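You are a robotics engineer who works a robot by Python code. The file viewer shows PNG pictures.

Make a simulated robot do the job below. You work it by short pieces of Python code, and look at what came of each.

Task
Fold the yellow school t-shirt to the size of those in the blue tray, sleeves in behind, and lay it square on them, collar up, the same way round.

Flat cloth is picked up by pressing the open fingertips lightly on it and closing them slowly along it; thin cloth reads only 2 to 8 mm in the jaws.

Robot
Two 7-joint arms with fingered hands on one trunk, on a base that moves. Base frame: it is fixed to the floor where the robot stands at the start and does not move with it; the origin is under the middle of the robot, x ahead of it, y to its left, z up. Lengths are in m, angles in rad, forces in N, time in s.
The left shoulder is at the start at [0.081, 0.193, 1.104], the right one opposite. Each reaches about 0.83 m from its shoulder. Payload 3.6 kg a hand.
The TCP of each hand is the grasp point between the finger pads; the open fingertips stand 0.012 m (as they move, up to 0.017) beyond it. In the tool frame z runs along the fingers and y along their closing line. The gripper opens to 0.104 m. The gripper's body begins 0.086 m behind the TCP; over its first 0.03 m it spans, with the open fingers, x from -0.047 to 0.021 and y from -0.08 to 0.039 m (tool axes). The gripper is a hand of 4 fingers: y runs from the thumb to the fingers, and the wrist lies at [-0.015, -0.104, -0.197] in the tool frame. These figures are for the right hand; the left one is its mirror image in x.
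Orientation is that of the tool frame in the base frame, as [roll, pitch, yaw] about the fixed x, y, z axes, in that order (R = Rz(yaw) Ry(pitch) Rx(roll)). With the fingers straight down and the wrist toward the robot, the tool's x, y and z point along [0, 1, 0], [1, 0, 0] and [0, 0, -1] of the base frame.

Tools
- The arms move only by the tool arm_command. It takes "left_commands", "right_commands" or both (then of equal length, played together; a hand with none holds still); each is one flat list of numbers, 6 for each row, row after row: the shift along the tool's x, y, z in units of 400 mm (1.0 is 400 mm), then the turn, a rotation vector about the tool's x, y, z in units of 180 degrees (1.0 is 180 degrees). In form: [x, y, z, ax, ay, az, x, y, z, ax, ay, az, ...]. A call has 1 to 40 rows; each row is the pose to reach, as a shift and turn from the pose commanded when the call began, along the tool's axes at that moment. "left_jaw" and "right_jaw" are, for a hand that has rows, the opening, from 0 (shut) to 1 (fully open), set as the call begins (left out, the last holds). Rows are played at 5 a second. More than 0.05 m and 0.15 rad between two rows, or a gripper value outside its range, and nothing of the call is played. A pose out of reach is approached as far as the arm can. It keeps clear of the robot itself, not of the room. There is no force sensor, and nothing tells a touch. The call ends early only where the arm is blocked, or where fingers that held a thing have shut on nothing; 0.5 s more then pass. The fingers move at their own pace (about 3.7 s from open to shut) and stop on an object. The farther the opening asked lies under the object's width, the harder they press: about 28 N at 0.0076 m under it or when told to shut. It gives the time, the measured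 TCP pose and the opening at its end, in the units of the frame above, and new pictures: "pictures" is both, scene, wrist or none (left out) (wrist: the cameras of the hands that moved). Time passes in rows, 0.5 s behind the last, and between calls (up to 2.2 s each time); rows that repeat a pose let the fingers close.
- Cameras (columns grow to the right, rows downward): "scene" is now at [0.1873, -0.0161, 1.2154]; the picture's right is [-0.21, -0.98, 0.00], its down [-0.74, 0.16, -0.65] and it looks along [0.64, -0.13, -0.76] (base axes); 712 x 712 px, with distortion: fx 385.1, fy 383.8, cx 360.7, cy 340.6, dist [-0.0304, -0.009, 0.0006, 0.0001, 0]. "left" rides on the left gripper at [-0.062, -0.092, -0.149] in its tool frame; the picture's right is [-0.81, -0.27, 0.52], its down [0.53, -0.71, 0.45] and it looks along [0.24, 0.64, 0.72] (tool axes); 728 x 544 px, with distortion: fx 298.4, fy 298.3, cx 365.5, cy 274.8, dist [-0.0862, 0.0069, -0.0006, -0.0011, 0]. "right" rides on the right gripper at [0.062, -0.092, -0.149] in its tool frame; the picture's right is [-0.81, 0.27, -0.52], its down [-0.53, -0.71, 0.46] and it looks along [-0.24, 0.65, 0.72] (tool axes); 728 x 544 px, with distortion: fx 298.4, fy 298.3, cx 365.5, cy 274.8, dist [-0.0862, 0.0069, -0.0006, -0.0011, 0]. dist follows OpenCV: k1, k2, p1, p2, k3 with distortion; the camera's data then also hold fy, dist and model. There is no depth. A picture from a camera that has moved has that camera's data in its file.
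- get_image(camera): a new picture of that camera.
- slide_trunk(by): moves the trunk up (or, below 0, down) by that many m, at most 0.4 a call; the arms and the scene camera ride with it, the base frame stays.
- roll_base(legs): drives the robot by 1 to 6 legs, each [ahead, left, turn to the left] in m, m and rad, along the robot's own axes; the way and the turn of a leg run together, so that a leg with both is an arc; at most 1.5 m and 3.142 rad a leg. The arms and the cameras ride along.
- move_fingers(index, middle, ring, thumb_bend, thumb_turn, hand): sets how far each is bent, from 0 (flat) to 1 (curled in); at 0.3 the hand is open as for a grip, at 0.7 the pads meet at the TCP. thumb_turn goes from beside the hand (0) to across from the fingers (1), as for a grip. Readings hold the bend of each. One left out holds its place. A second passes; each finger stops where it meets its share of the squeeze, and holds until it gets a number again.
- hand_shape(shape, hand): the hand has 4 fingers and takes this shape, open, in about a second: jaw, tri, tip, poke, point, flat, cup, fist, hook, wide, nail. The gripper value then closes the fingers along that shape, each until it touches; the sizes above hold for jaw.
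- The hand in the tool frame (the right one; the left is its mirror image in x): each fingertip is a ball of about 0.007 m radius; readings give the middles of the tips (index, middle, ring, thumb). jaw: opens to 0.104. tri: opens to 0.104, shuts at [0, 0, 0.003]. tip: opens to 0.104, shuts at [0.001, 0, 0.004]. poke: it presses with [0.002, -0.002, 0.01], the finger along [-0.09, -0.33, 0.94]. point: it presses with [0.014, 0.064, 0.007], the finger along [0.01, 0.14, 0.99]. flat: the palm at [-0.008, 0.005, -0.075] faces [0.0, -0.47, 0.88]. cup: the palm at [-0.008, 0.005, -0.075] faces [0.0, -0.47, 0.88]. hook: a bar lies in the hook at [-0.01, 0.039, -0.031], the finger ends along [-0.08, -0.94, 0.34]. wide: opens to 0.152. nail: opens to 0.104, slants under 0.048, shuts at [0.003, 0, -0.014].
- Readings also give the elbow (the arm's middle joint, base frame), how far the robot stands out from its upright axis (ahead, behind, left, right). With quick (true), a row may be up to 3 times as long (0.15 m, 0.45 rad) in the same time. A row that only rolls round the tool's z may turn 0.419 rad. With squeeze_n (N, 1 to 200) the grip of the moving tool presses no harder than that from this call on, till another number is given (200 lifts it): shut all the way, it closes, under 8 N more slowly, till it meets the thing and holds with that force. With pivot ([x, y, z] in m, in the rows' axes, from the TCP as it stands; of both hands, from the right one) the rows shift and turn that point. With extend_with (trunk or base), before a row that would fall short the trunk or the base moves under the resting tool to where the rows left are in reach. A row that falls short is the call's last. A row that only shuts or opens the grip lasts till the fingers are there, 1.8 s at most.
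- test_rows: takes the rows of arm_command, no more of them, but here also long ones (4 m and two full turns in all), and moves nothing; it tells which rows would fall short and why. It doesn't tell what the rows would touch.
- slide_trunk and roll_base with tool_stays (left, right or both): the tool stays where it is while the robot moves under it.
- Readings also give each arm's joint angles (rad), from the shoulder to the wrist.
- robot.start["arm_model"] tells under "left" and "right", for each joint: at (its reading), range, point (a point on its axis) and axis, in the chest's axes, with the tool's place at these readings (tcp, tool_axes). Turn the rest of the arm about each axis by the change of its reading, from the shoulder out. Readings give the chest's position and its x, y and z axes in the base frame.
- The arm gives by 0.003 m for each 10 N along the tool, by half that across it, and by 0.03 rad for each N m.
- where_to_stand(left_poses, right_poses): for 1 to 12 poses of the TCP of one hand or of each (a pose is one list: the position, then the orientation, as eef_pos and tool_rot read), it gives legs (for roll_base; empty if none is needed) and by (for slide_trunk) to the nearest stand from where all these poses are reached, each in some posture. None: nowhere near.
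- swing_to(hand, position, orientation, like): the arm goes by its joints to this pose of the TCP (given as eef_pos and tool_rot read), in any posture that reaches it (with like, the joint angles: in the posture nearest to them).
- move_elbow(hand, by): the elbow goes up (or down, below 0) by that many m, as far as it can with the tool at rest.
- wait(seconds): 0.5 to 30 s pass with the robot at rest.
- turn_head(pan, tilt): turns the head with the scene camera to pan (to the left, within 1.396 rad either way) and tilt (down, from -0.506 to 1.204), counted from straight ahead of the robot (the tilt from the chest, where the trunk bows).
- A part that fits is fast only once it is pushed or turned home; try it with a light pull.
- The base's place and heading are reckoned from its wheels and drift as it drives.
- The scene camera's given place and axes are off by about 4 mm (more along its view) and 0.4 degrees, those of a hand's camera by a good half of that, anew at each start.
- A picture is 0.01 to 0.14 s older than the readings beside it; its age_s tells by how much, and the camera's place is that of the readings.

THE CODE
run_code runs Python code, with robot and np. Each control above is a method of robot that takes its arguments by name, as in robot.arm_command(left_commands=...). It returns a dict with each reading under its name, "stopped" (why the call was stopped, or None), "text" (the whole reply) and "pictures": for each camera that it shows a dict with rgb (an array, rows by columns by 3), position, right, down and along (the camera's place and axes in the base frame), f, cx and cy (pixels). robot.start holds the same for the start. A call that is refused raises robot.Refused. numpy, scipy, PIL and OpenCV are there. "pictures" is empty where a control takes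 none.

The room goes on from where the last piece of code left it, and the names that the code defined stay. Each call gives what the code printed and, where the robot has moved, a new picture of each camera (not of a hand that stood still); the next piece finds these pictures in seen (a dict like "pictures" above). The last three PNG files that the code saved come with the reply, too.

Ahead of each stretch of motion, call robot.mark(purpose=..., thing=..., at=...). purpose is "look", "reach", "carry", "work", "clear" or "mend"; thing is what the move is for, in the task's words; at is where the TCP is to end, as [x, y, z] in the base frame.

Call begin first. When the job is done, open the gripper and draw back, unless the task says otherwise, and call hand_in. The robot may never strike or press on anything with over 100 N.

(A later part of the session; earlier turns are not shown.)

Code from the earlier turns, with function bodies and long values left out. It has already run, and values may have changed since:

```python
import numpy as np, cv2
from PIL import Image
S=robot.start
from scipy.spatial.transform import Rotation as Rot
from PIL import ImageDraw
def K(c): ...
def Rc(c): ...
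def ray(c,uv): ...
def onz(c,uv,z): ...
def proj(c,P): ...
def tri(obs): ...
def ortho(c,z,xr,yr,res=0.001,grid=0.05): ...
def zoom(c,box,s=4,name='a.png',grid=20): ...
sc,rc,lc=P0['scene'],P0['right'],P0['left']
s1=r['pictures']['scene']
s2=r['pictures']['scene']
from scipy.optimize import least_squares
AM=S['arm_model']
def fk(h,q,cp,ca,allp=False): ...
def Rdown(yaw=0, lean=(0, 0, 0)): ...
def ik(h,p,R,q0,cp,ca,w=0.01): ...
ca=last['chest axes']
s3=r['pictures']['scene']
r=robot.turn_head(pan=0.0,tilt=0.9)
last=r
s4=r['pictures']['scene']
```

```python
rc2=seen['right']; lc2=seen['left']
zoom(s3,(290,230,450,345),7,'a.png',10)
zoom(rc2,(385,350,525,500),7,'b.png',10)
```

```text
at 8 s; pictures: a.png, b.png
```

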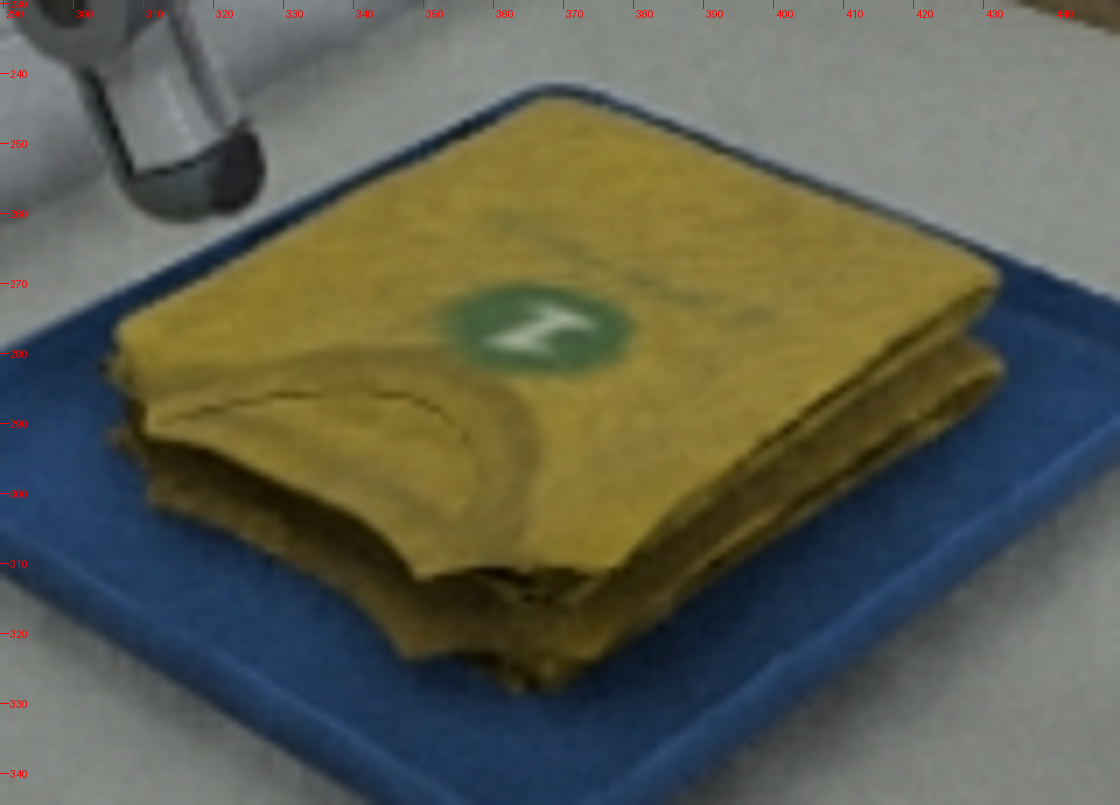

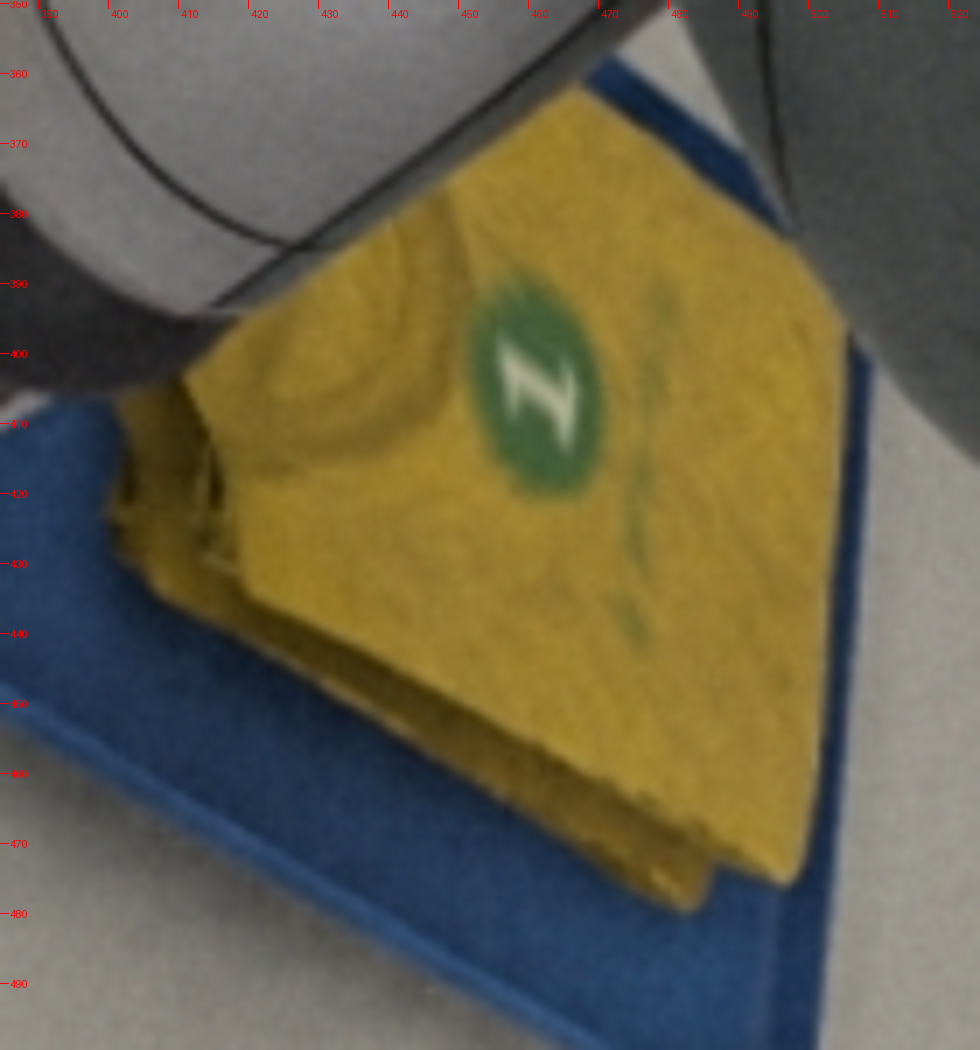

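```python
print('logo',*tri([(s3,(366.5,276.5)),(rc2,(461.5,405.5)),(sc,(520+800/6-.5,140+328/6-.5))]))
print('logo scene only',*tri([(s3,(366.5,276.5)),(sc,(520+800/6-.5,140+328/6-.5))]))
print('near fold corner',*tri([(s3,(432,269)),(rc2,(498,475)),(s1,(510,234.5))]))
print('near shoulder corner',*tri([(s3,(376,311)),(rc2,(419,434)),(s1,(451,254.5))]))
print('near neck',*tri([(s3,(349,312)),(s1,(429,253))]))
print('low fold corner',*tri([(s3,(432.5,282)),(rc2,(484,479)),(s1,(508,247))]))
ortho(s3,0.845,(0.6,0.98),(-0.98,-0.54),0.0005).save('a.png')
ortho(rc2,0.845,(0.6,0.98),(-0.98,-0.54),0.0005).save('b.png')
def ymask(rgb):
    a=rgb.astype(float); return ((a[...,0]+a[...,1])/2-a[...,2])/(a.sum(2)/3+10)
def outline(c,z,xr,yr,res=0.001,eps=2.0):
    im=np.array(ortho(c,z,xr,yr,res,0)); a=im.astype(float)
    m=((ymask(im)>0.38)&(a[...,1]>0.62*a[...,0])).astype(np.uint8)
    m=cv2.morphologyEx(m,cv2.MORPH_CLOSE,np.ones((3,3)))
    cs,_=cv2.findContours(m,cv2.RETR_EXTERNAL,cv2.CHAIN_APPROX_NONE); cc=max(cs,key=cv2.contourArea)
    ap=cv2.approxPolyDP(cc,eps,True)[:,0]
    return np.stack([xr[1]-ap[:,1]*res,yr[1]-ap[:,0]*res],1)
print(outline(s4,0.802,(0.4,1.05),(-0.5,0.22)))
# table height from pairs
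for a,b,c1,c2,n in [((243.5,204.5),(251.5,245.5),sc,s4,'hemL'),((397,182.5),(444.5,237),sc,s4,'hemR'),((253,287.5),(226.5,376),sc,s4,'pitL'),((446,253.5),(485.5,364),sc,s4,'pitR')]:
    print(n,*tri([(c1,a),(c2,b)]))
print(tri([(rc2,(114,106)),(lc2,(412,321))]),tri([(rc2,(278,205)),(lc2,(585,201))]))
```

```text
logo [ 0.75   -0.7144  0.8474] [0.0003, 0.0029, 0.0028]
logo scene only [ 0.748  -0.714   0.8487] [0.0014, 0.0014]
near fold corner [ 0.6669 -0.8256  0.8406] [0.0014, 0.0028, 0.0025]
near shoulder corner [ 0.6738 -0.6343  0.8439] [0.0007, 0.002, 0.0026]
near neck [ 0.718  -0.6162  0.8346] [0.0009, 0.0009]
low fold corner [ 0.6588 -0.819   0.815 ] [0.001, 0.0019, 0.0011]
[[ 0.965 -0.258]
 [ 0.967 -0.233]
 [ 0.952 -0.011]
 [ 0.95   0.06 ]
 [ 0.947  0.07 ]
 [ 0.944  0.073]
 [ 0.682  0.06 ]
 [ 0.682  0.067]
 [ 0.695  0.096]
 [ 0.692  0.103]
 [ 0.612  0.146]
 [ 0.602  0.149]
 [ 0.588  0.135]
 [ 0.543  0.046]
 [ 0.515 -0.038]
 [ 0.5   -0.065]
 [ 0.509 -0.075]
 [ 0.518 -0.11 ]
 [ 0.517 -0.145]
 [ 0.506 -0.173]
 [ 0.52  -0.188]
 [ 0.56  -0.274]
 [ 0.618 -0.363]
 [ 0.626 -0.37 ]
 [ 0.634 -0.372]
 [ 0.719 -0.313]
 [ 0.7   -0.278]
 [ 0.703 -0.274]]
hemL [0.9416 0.0706 0.8052] [0.0007, 0.0007]
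hemR [ 0.9596 -0.2581  0.808 ] [0.0011, 0.0011]
pitL [0.6802 0.0577 0.803 ] [0.0005, 0.0005]
pitR [ 0.6924 -0.2722  0.8102] [0.0007, 0.0007]
(array([0.9403, 0.0747, 0.7998]), [0.0028, 0.0028]) (array([ 0.963 , -0.256 ,  0.7967]), [0.0039, 0.0039])
at 8 s; pictures: a.png, b.png
```

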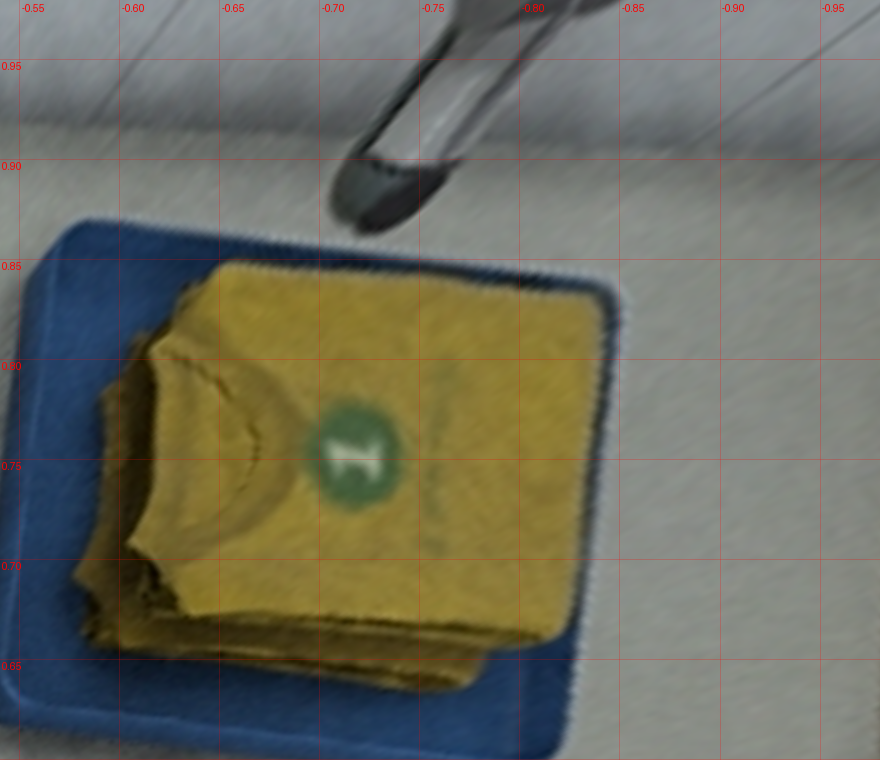

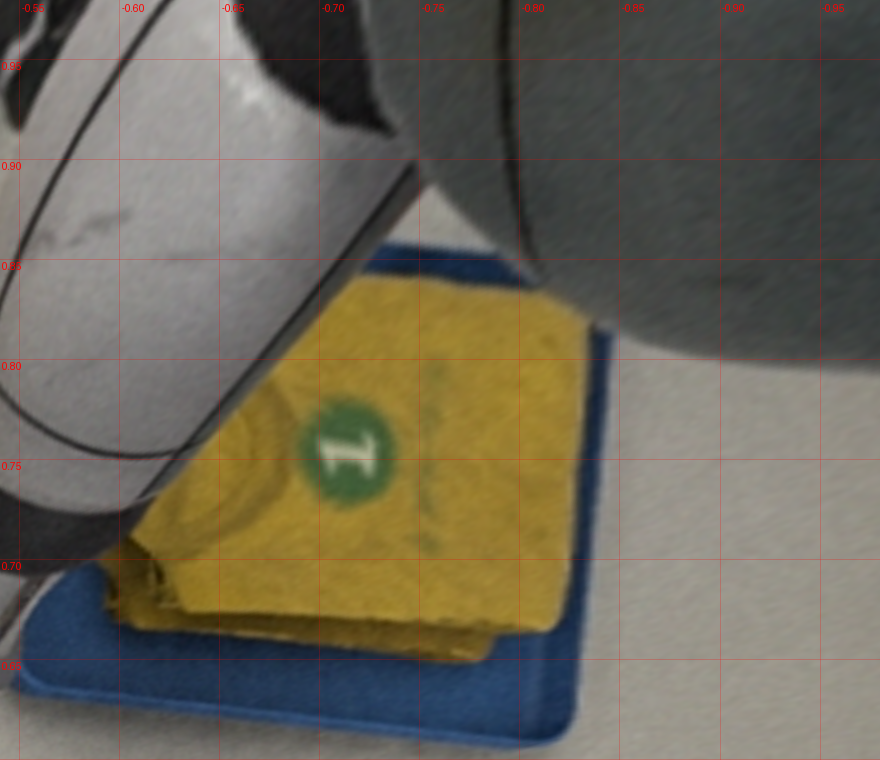

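```python
from scipy.spatial.transform import Slerp
from scipy.interpolate import PchipInterpolator
CMD={}
def meas(h,r=None):
    r=r or last
    return np.array(r[h+'_eef_pos'],float),Rot.from_euler('xyz',r[h+'_tool_rot']).as_matrix()
def sync(hs=('left','right')):
    for h in hs: CMD[h]=meas(h)
sync()
def rows(h,poses,start=None):
    p0,R0=start or CMD[h]; out=[]
    for p,R in poses:
        out+=list(R0.T@(np.array(p)-p0)/0.4)+list(Rot.from_matrix(R0.T@R).as_rotvec()/np.pi)
    return [float(v) for v in out]
def path(start,wps,n,ease=True,ts=None):
    P=[start[0]]+[np.array(w[0],float) for w in wps]; Rs=[start[1]]+[w[1] for w in wps]
    if ts is None:
        d=[max(np.linalg.norm(P[i+1]-P[i]),0.3*Rot.from_matrix(Rs[i].T@Rs[i+1]).magnitude(),1e-4) for i in range(len(P)-1)]
        ts=np.r_[0,np.cumsum(d)]/sum(d)
    f=PchipInterpolator(ts,np.array(P)); sl=Slerp(ts,Rot.from_matrix(np.array(Rs)))
    t=np.arange(1,n+1)/n
    if ease: t=0.45*t+0.55*(0.5-0.5*np.cos(np.pi*t))
    t=np.clip(t,0,ts[-1])
    return [(f(x),sl(x).as_matrix()) for x in t]
def steps(start,ps):
    q=[start]+list(ps)
    return round(max(np.linalg.norm(q[i+1][0]-q[i][0]) for i in range(len(ps))),3),round(max(Rot.from_matrix(q[i][1].T@q[i+1][1]).magnitude() for i in range(len(ps))),3)
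def brief(r):
    print('t',r['time'],'stopped',r['stopped'])
    for h in('left','right'):
        p,R=meas(h,r)
        print(h,p,'err',p-CMD[h][0],'rerr',Rot.from_matrix(R@CMD[h][1].T).as_rotvec().round(3),'w',r[h+'_grip_width'],'q',r[h+'_joint angles']); print('    tips',r[h+'_fingertips'])
    print('chest',r['chest position'])
def go(L=None,R=None,lj=None,rj=None,pics='none',quiet=False,**kw):
    global last
    a={}
    if L: a['left_commands']=rows('left',L)
    if R: a['right_commands']=rows('right',R)
    if lj is not None: a['left_jaw']=lj
    if rj is not None: a['right_jaw']=rj
    if pics!='none': a['pictures']=pics
    r=robot.arm_command(**a,**kw); last=r
    if L: CMD['left']=(np.array(L[-1][0]),L[-1][1])
    if R: CMD['right']=(np.array(R[-1][0]),R[-1][1])
    if not quiet: brief(r)
    if r['stopped']: print(r['text'])
    return r
def test(L=None,R=None):
    a={}
    if L: a['left_commands']=rows('left',L)
    if R: a['right_commands']=rows('right',R)
    t=robot.test_rows(**a); print(t['text'] if isinstance(t,dict) else t)
# shirt frame
O=np.array([0.503,-0.119]); hemC=np.array([0.957,-0.093]); U=(hemC-O)/np.linalg.norm(hemC-O); V=np.array([-U[1],U[0]]); TH=np.arctan2(U[1],U[0])
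def sh(u,v,z): return np.r_[O+u*U+v*V,z]
def uv(p): return np.array([(np.array(p[:2])-O)@U,(np.array(p[:2])-O)@V])
for p in [(0.947,0.073),(0.967,-0.259),(0.682,0.06),(0.695,0.1),(0.6,0.15),(0.7,-0.276),(0.719,-0.313),(0.63,-0.373),(0.54,0.025)]: print(p,uv(p))
U3=np.r_[U,0]
def Rs(yaw=0,roll=0): return Rdown(TH+yaw,U3*roll)
L=[(sh(0.415,0.149,0.86),Rs()),(sh(0.415,0.149,0.815),Rs()),(sh(0.40,0.09,0.88),Rs(0,0.3)),(sh(0.40,0.025,0.83),Rs(0,0.6))]
R=[(sh(0.135,0.222,0.86),Rs()),(sh(0.135,0.222,0.815),Rs()),(sh(0.135,0.09,0.945),Rs(0,0.3)),(sh(0.135,-0.04,0.84),Rs(0,0.6))]
test(L,R)
```

```text
(0.947, 0.073) [0.4543 0.1663]
(0.967, -0.259) [ 0.4552 -0.1663]
(0.682, 0.06) [0.1889 0.1685]
(0.695, 0.1) [0.2042 0.2077]
(0.6, 0.15) [0.1122 0.263 ]
(0.7, -0.276) [ 0.1877 -0.168 ]
(0.719, -0.313) [ 0.2046 -0.206 ]
(0.63, -0.373) [ 0.1123 -0.2608]
(0.54, 0.025) [0.0452 0.1416]
every row is in reach
left fingertips at the last pose, as now bent (base frame): [[0.959, -0.071, 0.824], [0.959, -0.056, 0.833], [0.959, -0.045, 0.846], [0.841, -0.073, 0.828]]
right fingertips at the last pose, as now bent (base frame): [[0.697, -0.141, 0.841], [0.699, -0.154, 0.831], [0.7, -0.171, 0.824], [0.581, -0.153, 0.838]]
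at 8 s; pictures: scene
```

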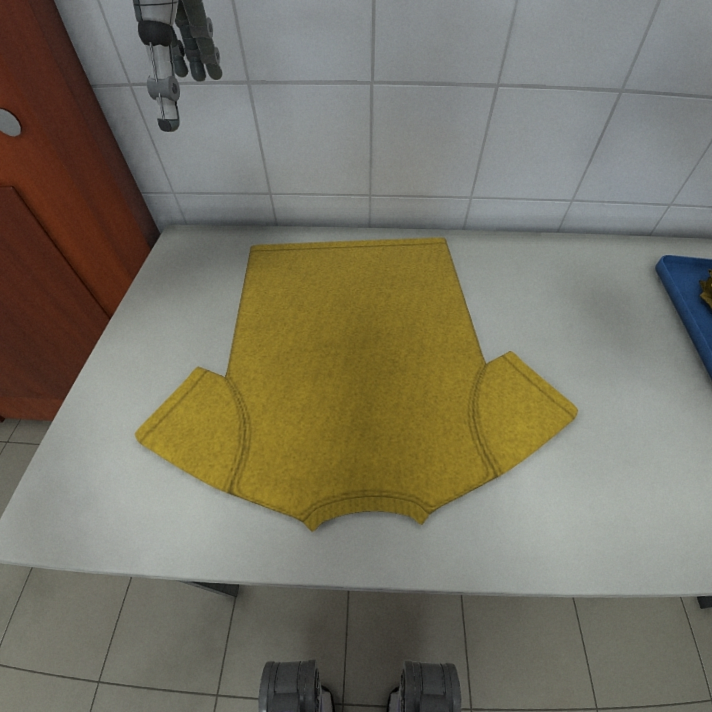

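```python
gL=sh(0.413,0.149,0.85); gR=sh(0.138,0.218,0.85)
robot.mark(purpose="reach",thing="left hem corner and left sleeve of the t-shirt",at=[float(x) for x in gL])
n=19
L=path(CMD['left'],[(gL+[-0.015,0,0.08],Rs()),(gL,Rs())],n)
R=path(CMD['right'],[(gR+[0.01,-0.10,0.075],Rs(0)),(gR,Rs(-0.15))],n)
print(steps(CMD['left'],L),steps(CMD['right'],R))
r=go(L,R,0.44,0.44,pics='both')
h1=r['pictures']
```

```text
(np.float64(0.019), 0.006) (np.float64(0.038), 0.036)
t 12.4 stopped None
left [0.9072 0.0533 0.8505] err [ 0.0004 -0.0001  0.0005] rerr [ 0.003 -0.001 -0.   ] w 0.0466 q [1.957, 0.627, -1.461, 1.393, 0.915, -1.131, 0.944]
    tips [[-0.0065, 0.0304, 0.0039], [0.0114, 0.0298, 0.0042], [0.0272, 0.0308, 0.0007], [0.0003, -0.0315, 0.0028]]
right [0.6281 0.107  0.8504] err [-0.0002  0.0005  0.0004] rerr [-0.003  0.002  0.002] w 0.0466 q [2.056, -0.325, -1.689, 1.583, -2.236, 1.752, -1.168]
    tips [[0.0055, 0.0303, 0.0041], [-0.0101, 0.0294, 0.0042], [-0.027, 0.0307, -0.0003], [0.0001, -0.0312, 0.0029]]
chest [0.2899, -0.1105, 1.1141]
at 12 s; pictures: scene, right, left
```

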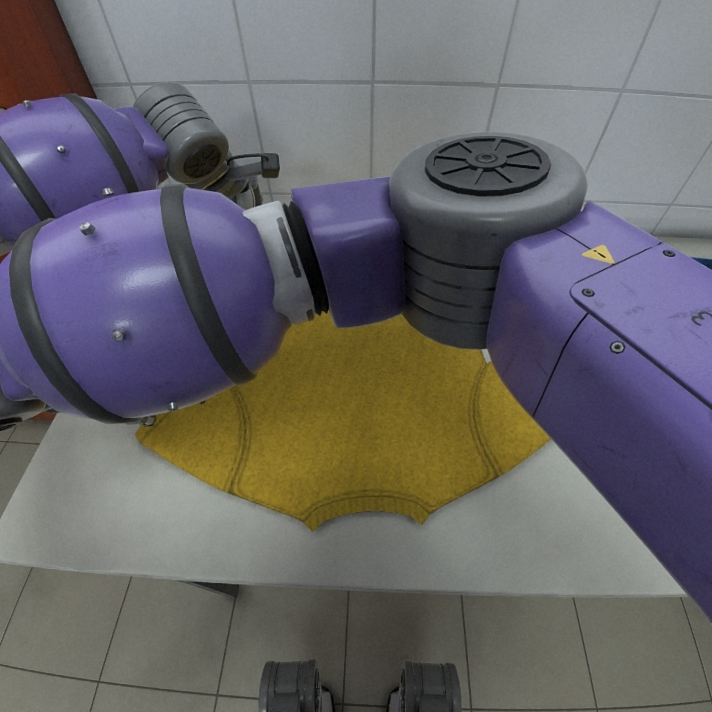

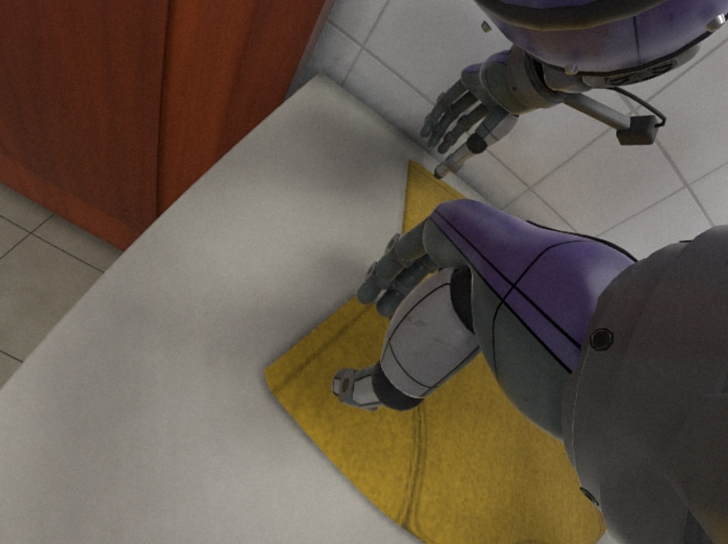

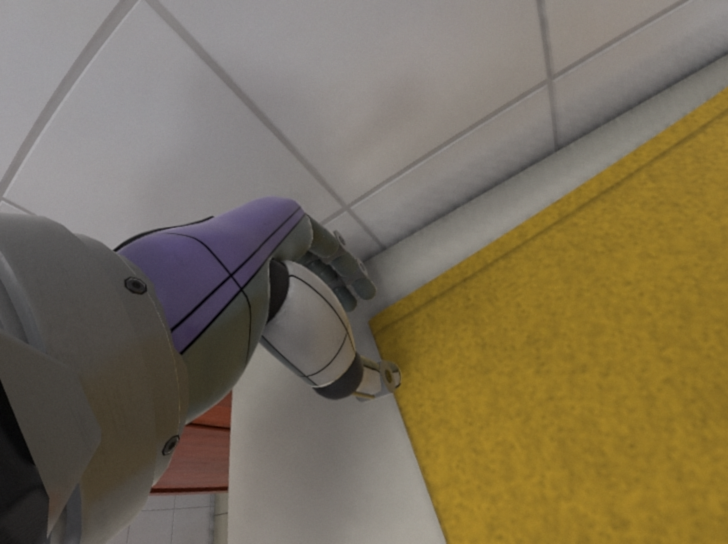

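```python
l3,r3=h1['left'],h1['right']
def mark_pts(c,Ps,box,s,name):
    im=zoom(c,box,s,None,10); d=ImageDraw.Draw(im)
    for q in proj(c,Ps):
        x,y=(q[0]-box[0]+.5)*s,(q[1]-box[1]+.5)*s; d.ellipse([x-4,y-4,x+4,y+4],outline=(255,0,0))
    im.save(name)
def tips(h,r=None):
    r=r or last; p,R=meas(h,r); return np.array(r[h+'_fingertips'])@R.T+p
tl=tips('left'); tr=tips('right')
mark_pts(l3,np.vstack([tl,np.c_[tl[:,:2],np.full(4,0.802)]]),(310,240,450,420),5,'a.png')
mark_pts(r3,np.vstack([tr,np.c_[tr[:,:2],np.full(4,0.802)]]),(250,260,430,440),5,'b.png')
print(tri([(l3,(369,321)),(lc2,(412,321))]))
print(tri([(l3,(369,321)),(r3,(409.5,159.5))]))
print(tri([(l3,(369,321)),(lc2,(412,321)),(r3,(409.5,159.5)),(rc2,(114,106))]))
# photometric height search: left close view against the left far view
def hsearch(c1,c2,xr,yr,zs):
    out=[]
    for z in zs:
        a=np.array(ortho(c1,z,xr,yr,0.001,0)).astype(np.float32); b=np.array(ortho(c2,z,xr,yr,0.001,0)).astype(np.float32)
        a=a[...,:2].sum(2);b=b[...,:2].sum(2)
        a=cv2.GaussianBlur(a,(0,0),1.2)-cv2.GaussianBlur(a,(0,0),5); b=cv2.GaussianBlur(b,(0,0),1.2)-cv2.GaussianBlur(b,(0,0),5)
        out.append(np.corrcoef(a.ravel(),b.ravel())[0,1])
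    i=int(np.argmax(out)); return round(zs[i],4),round(out[i],2)
zs=np.arange(0.785,0.82,0.001)
print(hsearch(l3,lc2,(0.86,0.945),(-0.1,0.03),zs),hsearch(l3,lc,(0.86,0.945),(-0.1,0.03),zs),hsearch(l3,s4,(0.86,0.945),(-0.1,0.03),zs))
print(hsearch(r3,s4,(0.53,0.59),(0.0,0.12),zs),hsearch(r3,rc,(0.53,0.59),(0.0,0.12),zs),hsearch(r3,lc,(0.53,0.59),(0.0,0.12),zs))
```

```text
(array([0.947 , 0.0743, 0.7959]), [0.0015, 0.0015])
(array([0.947 , 0.0729, 0.7985]), [0.0, 0.0])
(array([0.942 , 0.0738, 0.8005]), [0.0039, 0.0008, 0.0006, 0.0048])
(np.float64(0.81), np.float64(0.8)) (np.float64(0.805), np.float64(0.42)) (np.float64(0.803), np.float64(0.78))
(np.float64(0.807), np.float64(0.79)) (np.float64(0.805), np.float64(0.4)) (np.float64(0.806), np.float64(0.3))
at 12 s; pictures: a.png, b.png
```

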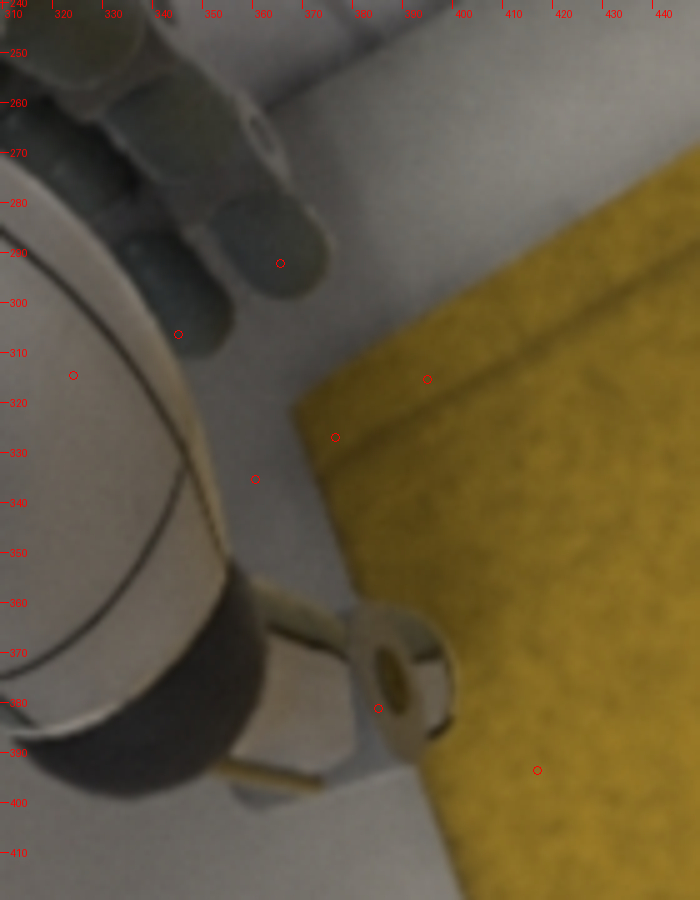

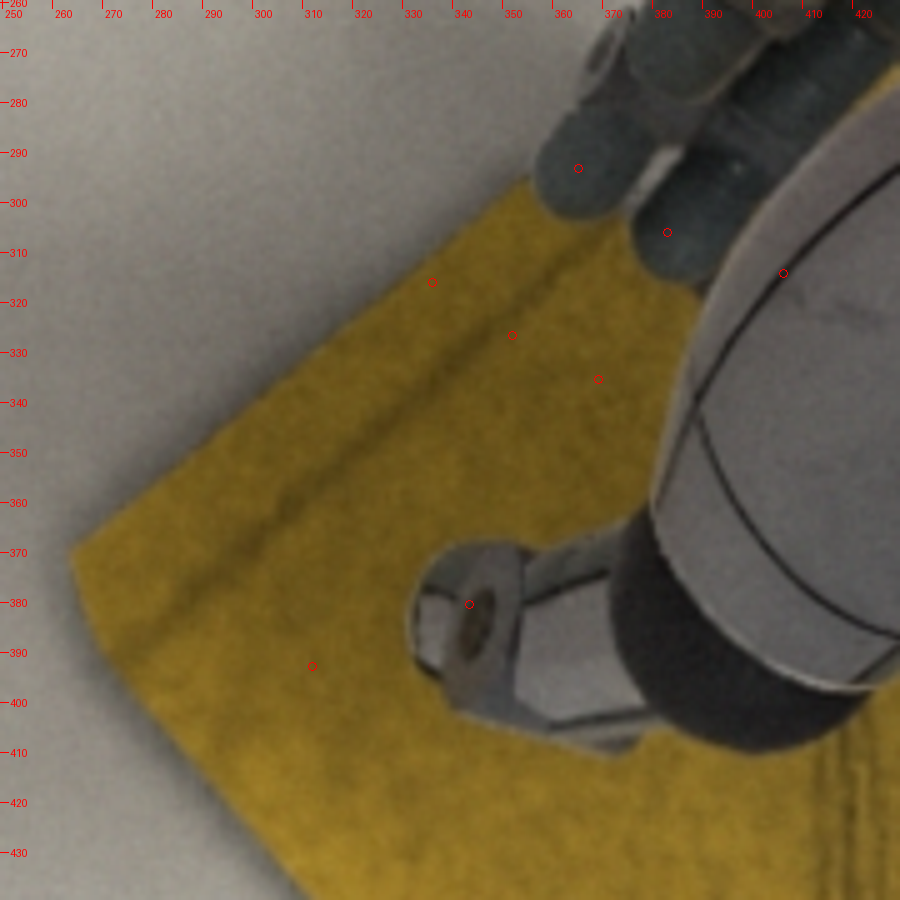

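```python
def Rg(yaw=0,roll=0,pitch=-0.02):
    return Rot.from_rotvec(U3*roll).as_matrix()@Rot.from_euler('z',TH+yaw).as_matrix()@Rot.from_euler('y',pitch).as_matrix()@Rdown(0)
robot.mark(purpose="reach",thing="left hem corner and left sleeve of the t-shirt",at=[float(x) for x in sh(0.413,0.149,0.813)])
L=path(CMD['left'],[(sh(0.412,0.149,0.816),Rg())],5); R=path(CMD['right'],[(sh(0.138,0.218,0.816),Rg(-0.15))],5)
r=go(L,R)
```

```text
t 13.9 stopped None
left [0.9059 0.0533 0.8157] err [ 0.0001 -0.     -0.0003] rerr [ 0.002  0.001 -0.   ] w 0.0466 q [1.895, 0.625, -1.482, 1.389, 0.843, -1.065, 0.991]
    tips [[-0.0065, 0.0304, 0.0039], [0.0114, 0.0298, 0.0042], [0.0272, 0.0308, 0.0007], [0.0003, -0.0315, 0.0028]]
right [0.6285 0.1065 0.8161] err [ 0.0002 -0.      0.0001] rerr [-0.003  0.003  0.002] w 0.0466 q [1.899, -0.318, -1.695, 1.564, -2.409, 1.785, -1.208]
    tips [[0.0055, 0.0303, 0.0041], [-0.0101, 0.0294, 0.0042], [-0.027, 0.0307, -0.0003], [0.0001, -0.0312, 0.0029]]
chest [0.2898, -0.1105, 1.1142]
at 14 s; pictures: scene, right, left
```

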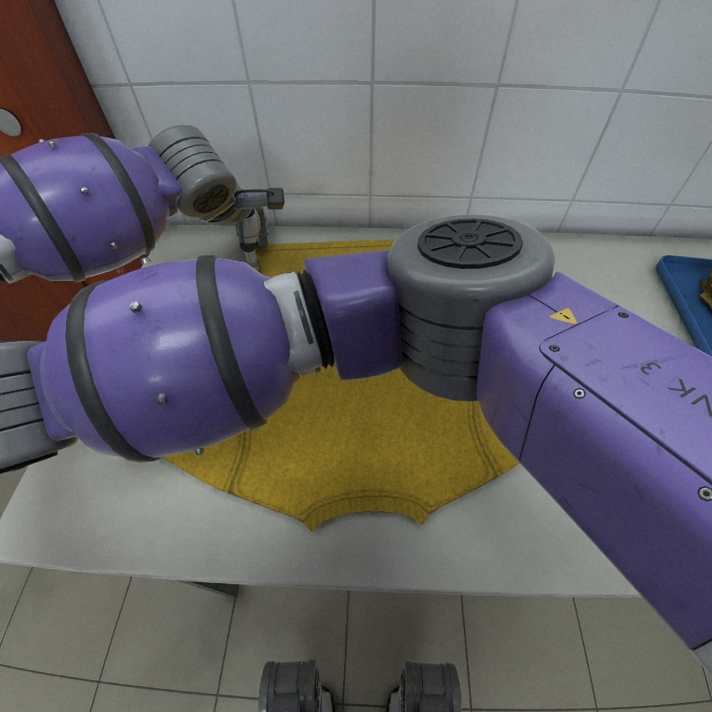

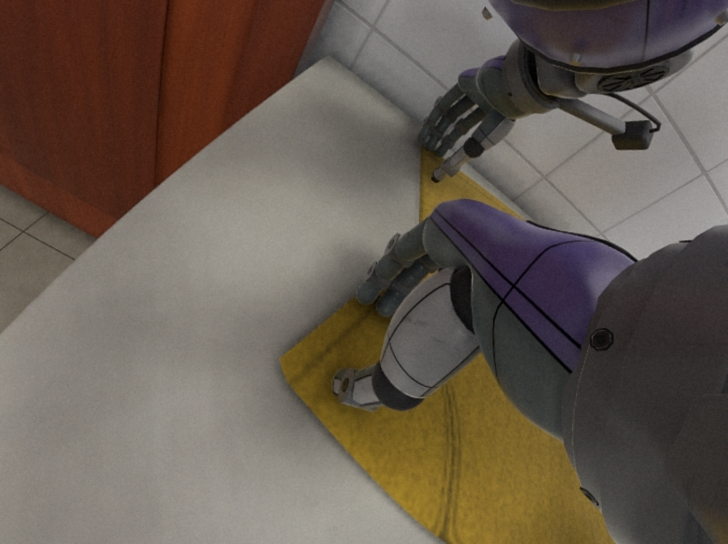

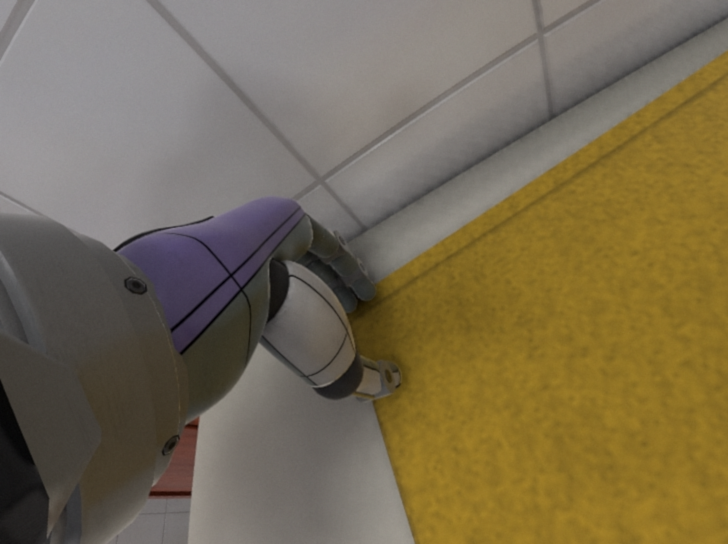

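```python
l4,r4=seen['left'],seen['right']
zs=np.arange(0.785,0.82,0.0005)
print(hsearch(l3,l4,(0.86,0.945),(-0.1,0.02),zs),hsearch(r3,r4,(0.53,0.585),(0.0,0.10),zs))
for z in (0.812,0.809,0.806):
    e=[meas(h)[0][2]-CMD[h][0][2] for h in('left','right')]
    a={}
    if e[0]<0.0009: a['L']=[(np.r_[CMD['left'][0][:2],z],CMD['left'][1])]
    if e[1]<0.0009: a['R']=[(np.r_[CMD['right'][0][:2],z],CMD['right'][1])]
    if not a: break
    r=go(**a)
```

```text
(np.float64(0.796), np.float64(0.93)) (np.float64(0.798), np.float64(0.68))
t 14.3 stopped None
left [0.9061 0.0533 0.8137] err [ 0.0003 -0.      0.0017] rerr [ 0.    -0.001 -0.   ] w 0.0466 q [1.89, 0.625, -1.48, 1.386, 0.838, -1.059, 0.991]
    tips [[-0.0065, 0.0304, 0.0039], [0.0114, 0.0298, 0.0042], [0.0272, 0.0308, 0.0007], [0.0003, -0.0315, 0.0028]]
right [0.6284 0.1067 0.8127] err [0.0001 0.0002 0.0007] rerr [-0.002  0.003  0.002] w 0.0466 q [1.894, -0.318, -1.702, 1.56, -2.414, 1.778, -1.204]
    tips [[0.0055, 0.0303, 0.0041], [-0.0101, 0.0294, 0.0042], [-0.027, 0.0307, -0.0003], [0.0001, -0.0312, 0.0029]]
chest [0.2896, -0.1105, 1.1142]
t 14.9 stopped None
left [0.9058 0.0529 0.8141] err [-0.     -0.0004  0.0021] rerr [ 0.    -0.001 -0.   ] w 0.0455 q [1.89, 0.623, -1.48, 1.384, 0.84, -1.059, 0.991]
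    tips [[-0.0065, 0.0304, 0.0039], [0.0114, 0.0298, 0.0042], [0.0272, 0.0308, 0.0007], [0.0003, -0.0315, 0.0028]]
right [0.6281 0.107  0.8127] err [-0.0002  0.0005  0.0037] rerr [0.    0.004 0.002] w 0.0459 q [1.894, -0.318, -1.702, 1.559, -2.412, 1.775, -1.206]
    tips [[0.0055, 0.0303, 0.0041], [-0.0101, 0.0294, 0.0042], [-0.027, 0.0307, -0.0003], [0.0001, -0.0312, 0.0029]]
chest [0.2892, -0.1108, 1.1143]
at 15 s; pictures: scene, right
```

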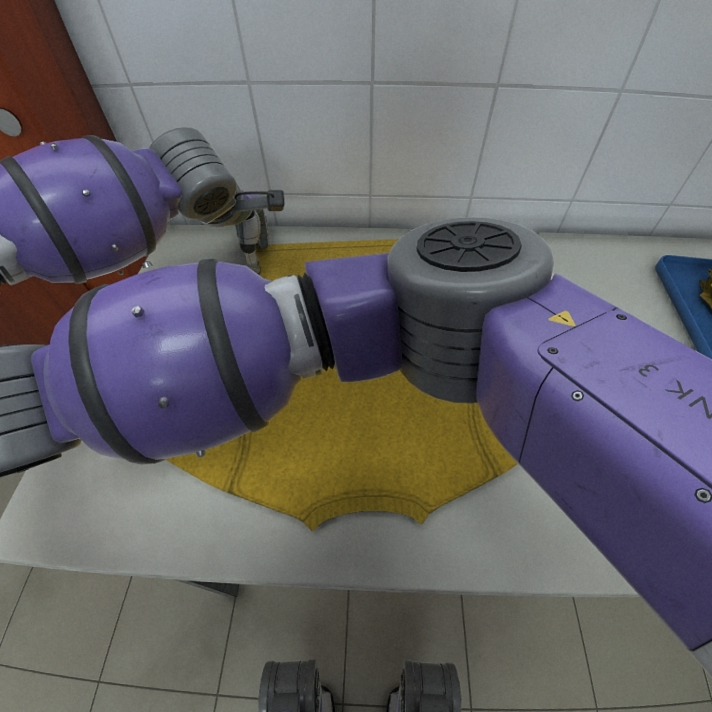

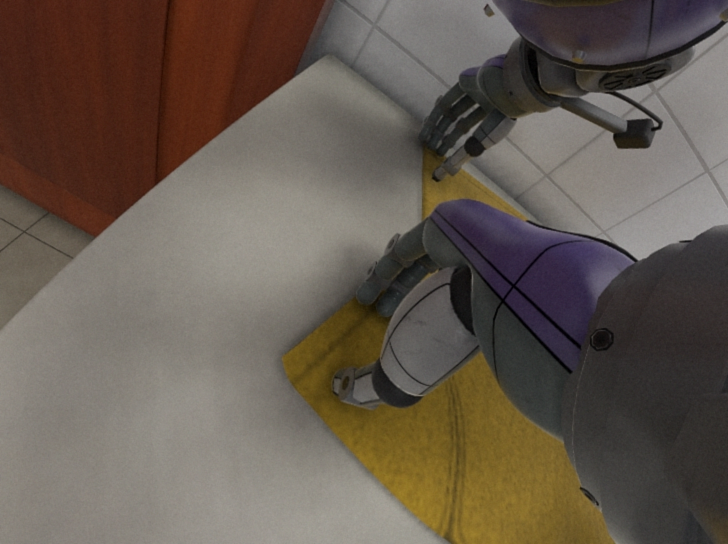

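```python
robot.mark(purpose="work",thing="pinch the left hem corner and left sleeve",at=[float(x) for x in sh(0.396,0.149,0.812)])
L=[(sh(0.412-0.016*min(1,(i+1)/7),0.149,0.812),Rg()) for i in range(10)]
R=[(sh(0.138,0.218,0.8107),Rg(-0.15)) for i in range(10)]
r=go(L,R,0,0,pics='both')
zoom(r['pictures']['left'],(290,220,500,440),4,'a.png',0); zoom(r['pictures']['right'],(240,230,450,450),4,'b.png',0)
```

```text
t 17.3 stopped None
left [0.8906 0.0518 0.8151] err [ 0.0008 -0.0006  0.0031] rerr [ 0.    -0.003 -0.   ] w 0.0 q [1.881, 0.661, -1.477, 1.473, 0.812, -1.091, 1.037]
    tips [[-0.0064, 0.0031, 0.0042], [0.0115, 0.005, 0.0054], [0.0271, -0.0002, 0.0003], [0.0006, -0.0121, 0.0047]]
right [0.6286 0.1069 0.8134] err [0.0003 0.0004 0.0027] rerr [ 0.002 -0.005  0.002] w 0.0 q [1.895, -0.318, -1.703, 1.562, -2.419, 1.778, -1.201]
    tips [[0.0063, 0.0023, 0.004], [-0.0112, 0.0025, 0.0048], [-0.0265, -0.0004, 0.0013], [0.0001, -0.0114, 0.0031]]
chest [0.2893, -0.1107, 1.1142]
at 17 s; pictures: scene, right, left, a.png, b.png
```

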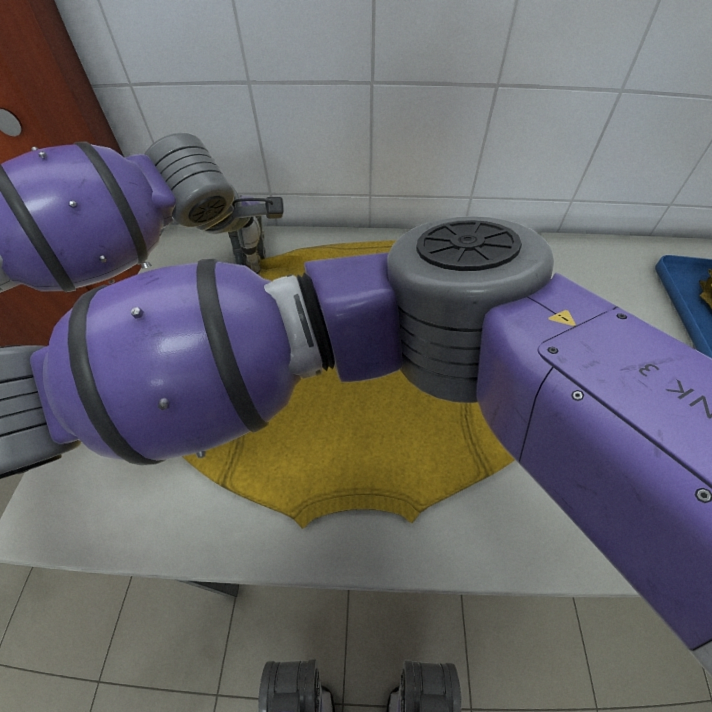

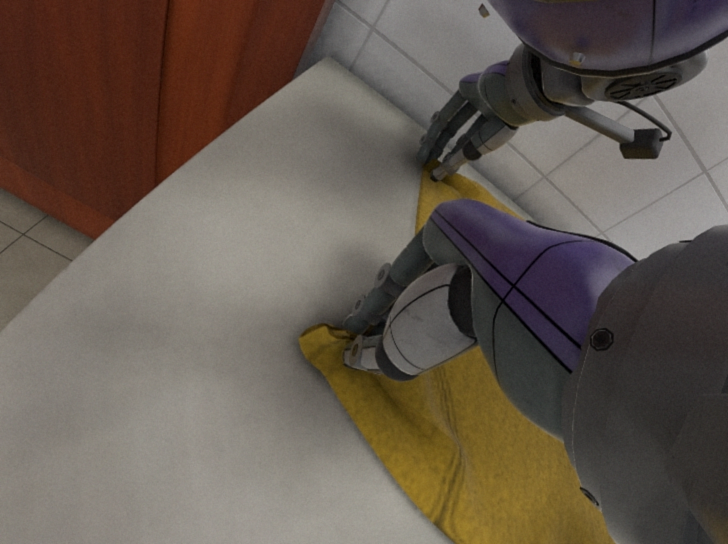

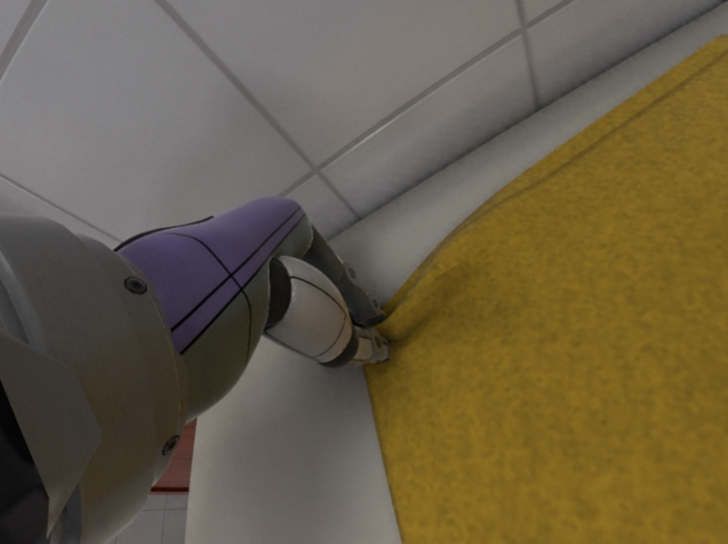

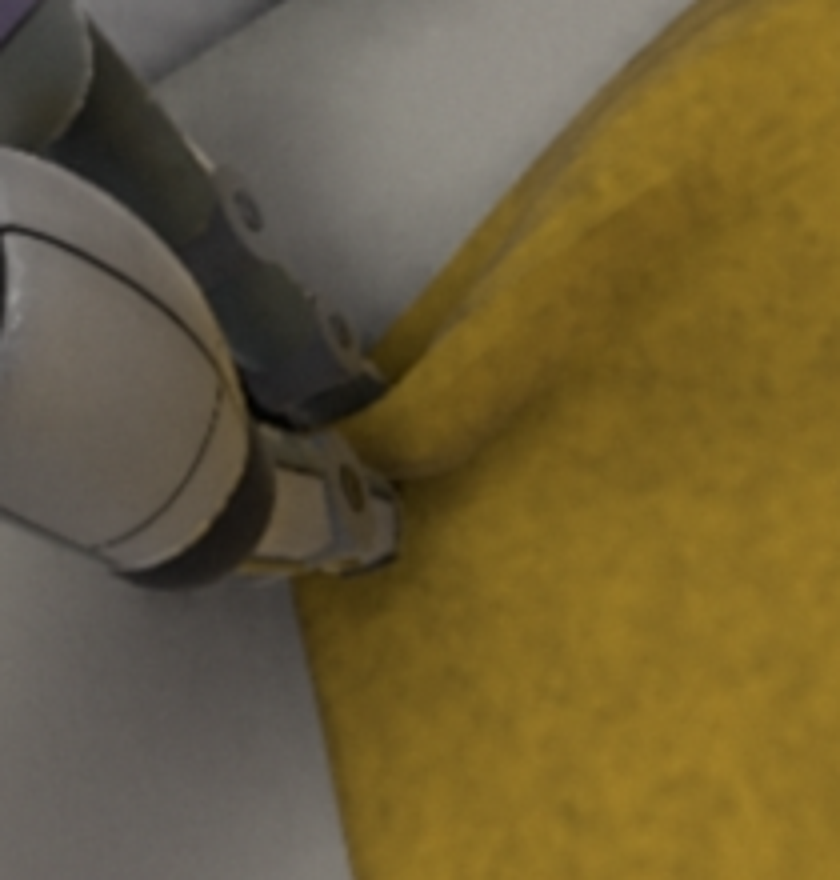

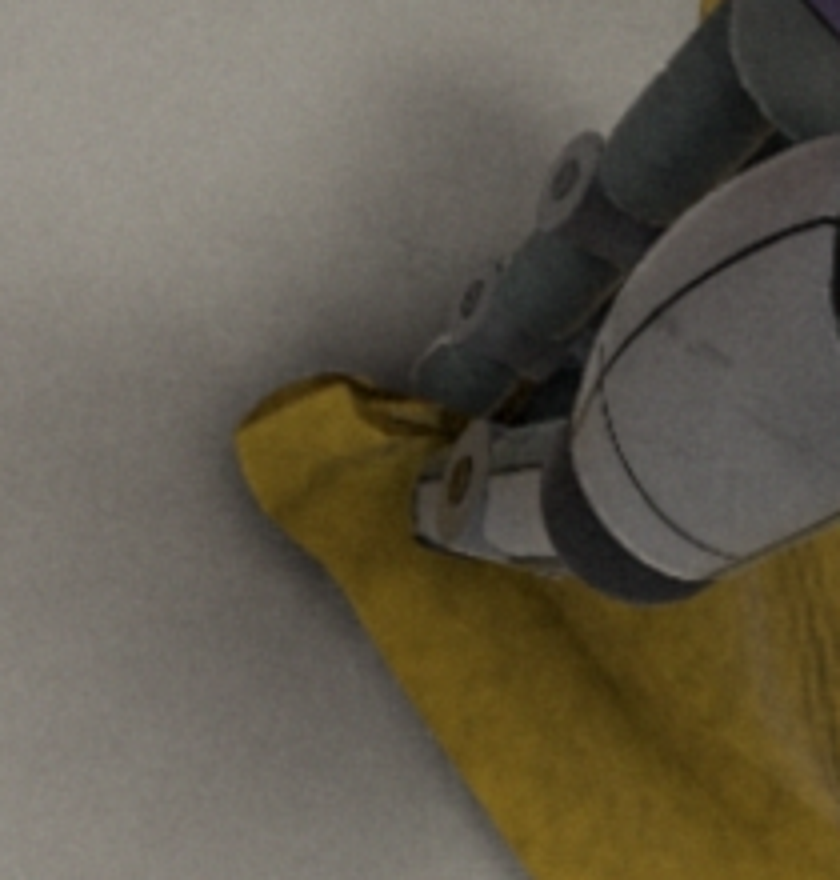

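```python
ortho(seen['scene'],0.802,(0.4,1.05),(-0.45,0.25)).save('a.png')
ortho(seen['left'],0.802,(0.7,1.05),(-0.35,0.15)).save('b.png')
for c,p in((seen['scene'],(302,528)),(seen['scene'],(412,523)),(seen['left'],(724,34))): q=onz(c,p,0.802); print(q,uv(q))
print(uv(onz(s4,(312.5,531.5),0.802)),uv(onz(s4,(422.5,525),0.802)))
```

```text
[ 0.5012 -0.0536  0.802 ] [0.0019 0.0653]
[ 0.5054 -0.1625  0.802 ] [-0.0001 -0.0436]
[ 0.9639 -0.2467  0.802 ] [ 0.4529 -0.1538]
[-0.0015  0.0551] [-0.0023 -0.0536]
at 17 s; pictures: a.png, b.png
```

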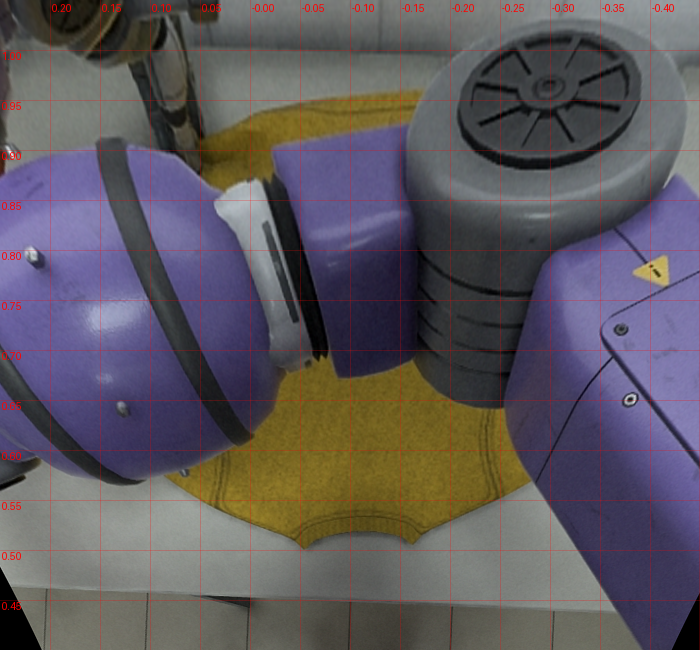

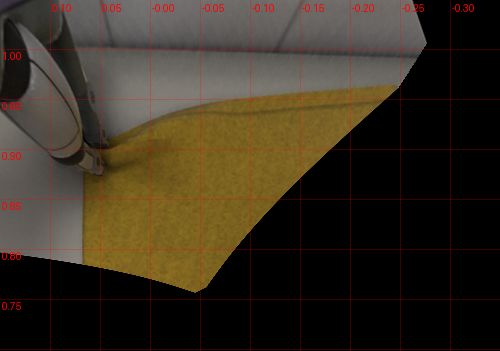

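```python
robot.mark(purpose="work",thing="fold the left side and sleeve in",at=[float(x) for x in sh(0.40,0.04,0.83)])
def arc(u0,u1,vf,r,a0,a1,n,yaw,roll0,roll1,z0=0.812,k=1.0,yaw1=None):
    out=[]
    for i in range(1,n+1):
        t=i/n; a=a0+(a1-a0)*t
        out.append((sh(u0+(u1-u0)*t,vf+r*np.cos(a),z0+k*abs(r)*np.sin(a)),Rg(yaw+((yaw1-yaw)*t if yaw1 is not None else 0),roll0+(roll1-roll0)*t)))
    return out
L=arc(0.396,0.402,0.096,0.053,0,np.pi/2,10,0,0,0.25,k=1.1)
R=arc(0.138,0.138,0.096,0.122,0,np.pi/2,10,-0.15,0,0.25,k=0.97,yaw1=0.0)
r=go(L,R,pics='both')
```

```text
t 19.8 stopped None
left [ 0.8983 -0.0003  0.8708] err [-0.0006 -0.0001  0.0005] rerr [-0.004 -0.002  0.002] w 0.0 q [2.039, 0.417, -1.543, 1.377, 0.791, -1.388, 1.014]
    tips [[-0.0076, 0.0055, 0.0047], [0.0117, 0.0037, 0.0051], [0.0271, -0.0002, 0.0003], [-0.0002, -0.0083, 0.004]]
right [ 0.6356 -0.0152  0.9307] err [0.0003 0.0001 0.0004] rerr [ 0.    -0.003  0.002] w 0.0 q [2.121, 0.274, -1.511, 2.243, -2.257, 1.632, -1.192]
    tips [[0.006, 0.0023, 0.0043], [-0.0095, 0.0029, 0.0066], [-0.0265, -0.0004, 0.0013], [0.0001, -0.0114, 0.0031]]
chest [0.2899, -0.1105, 1.1139]
at 20 s; pictures: scene, right, left
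```

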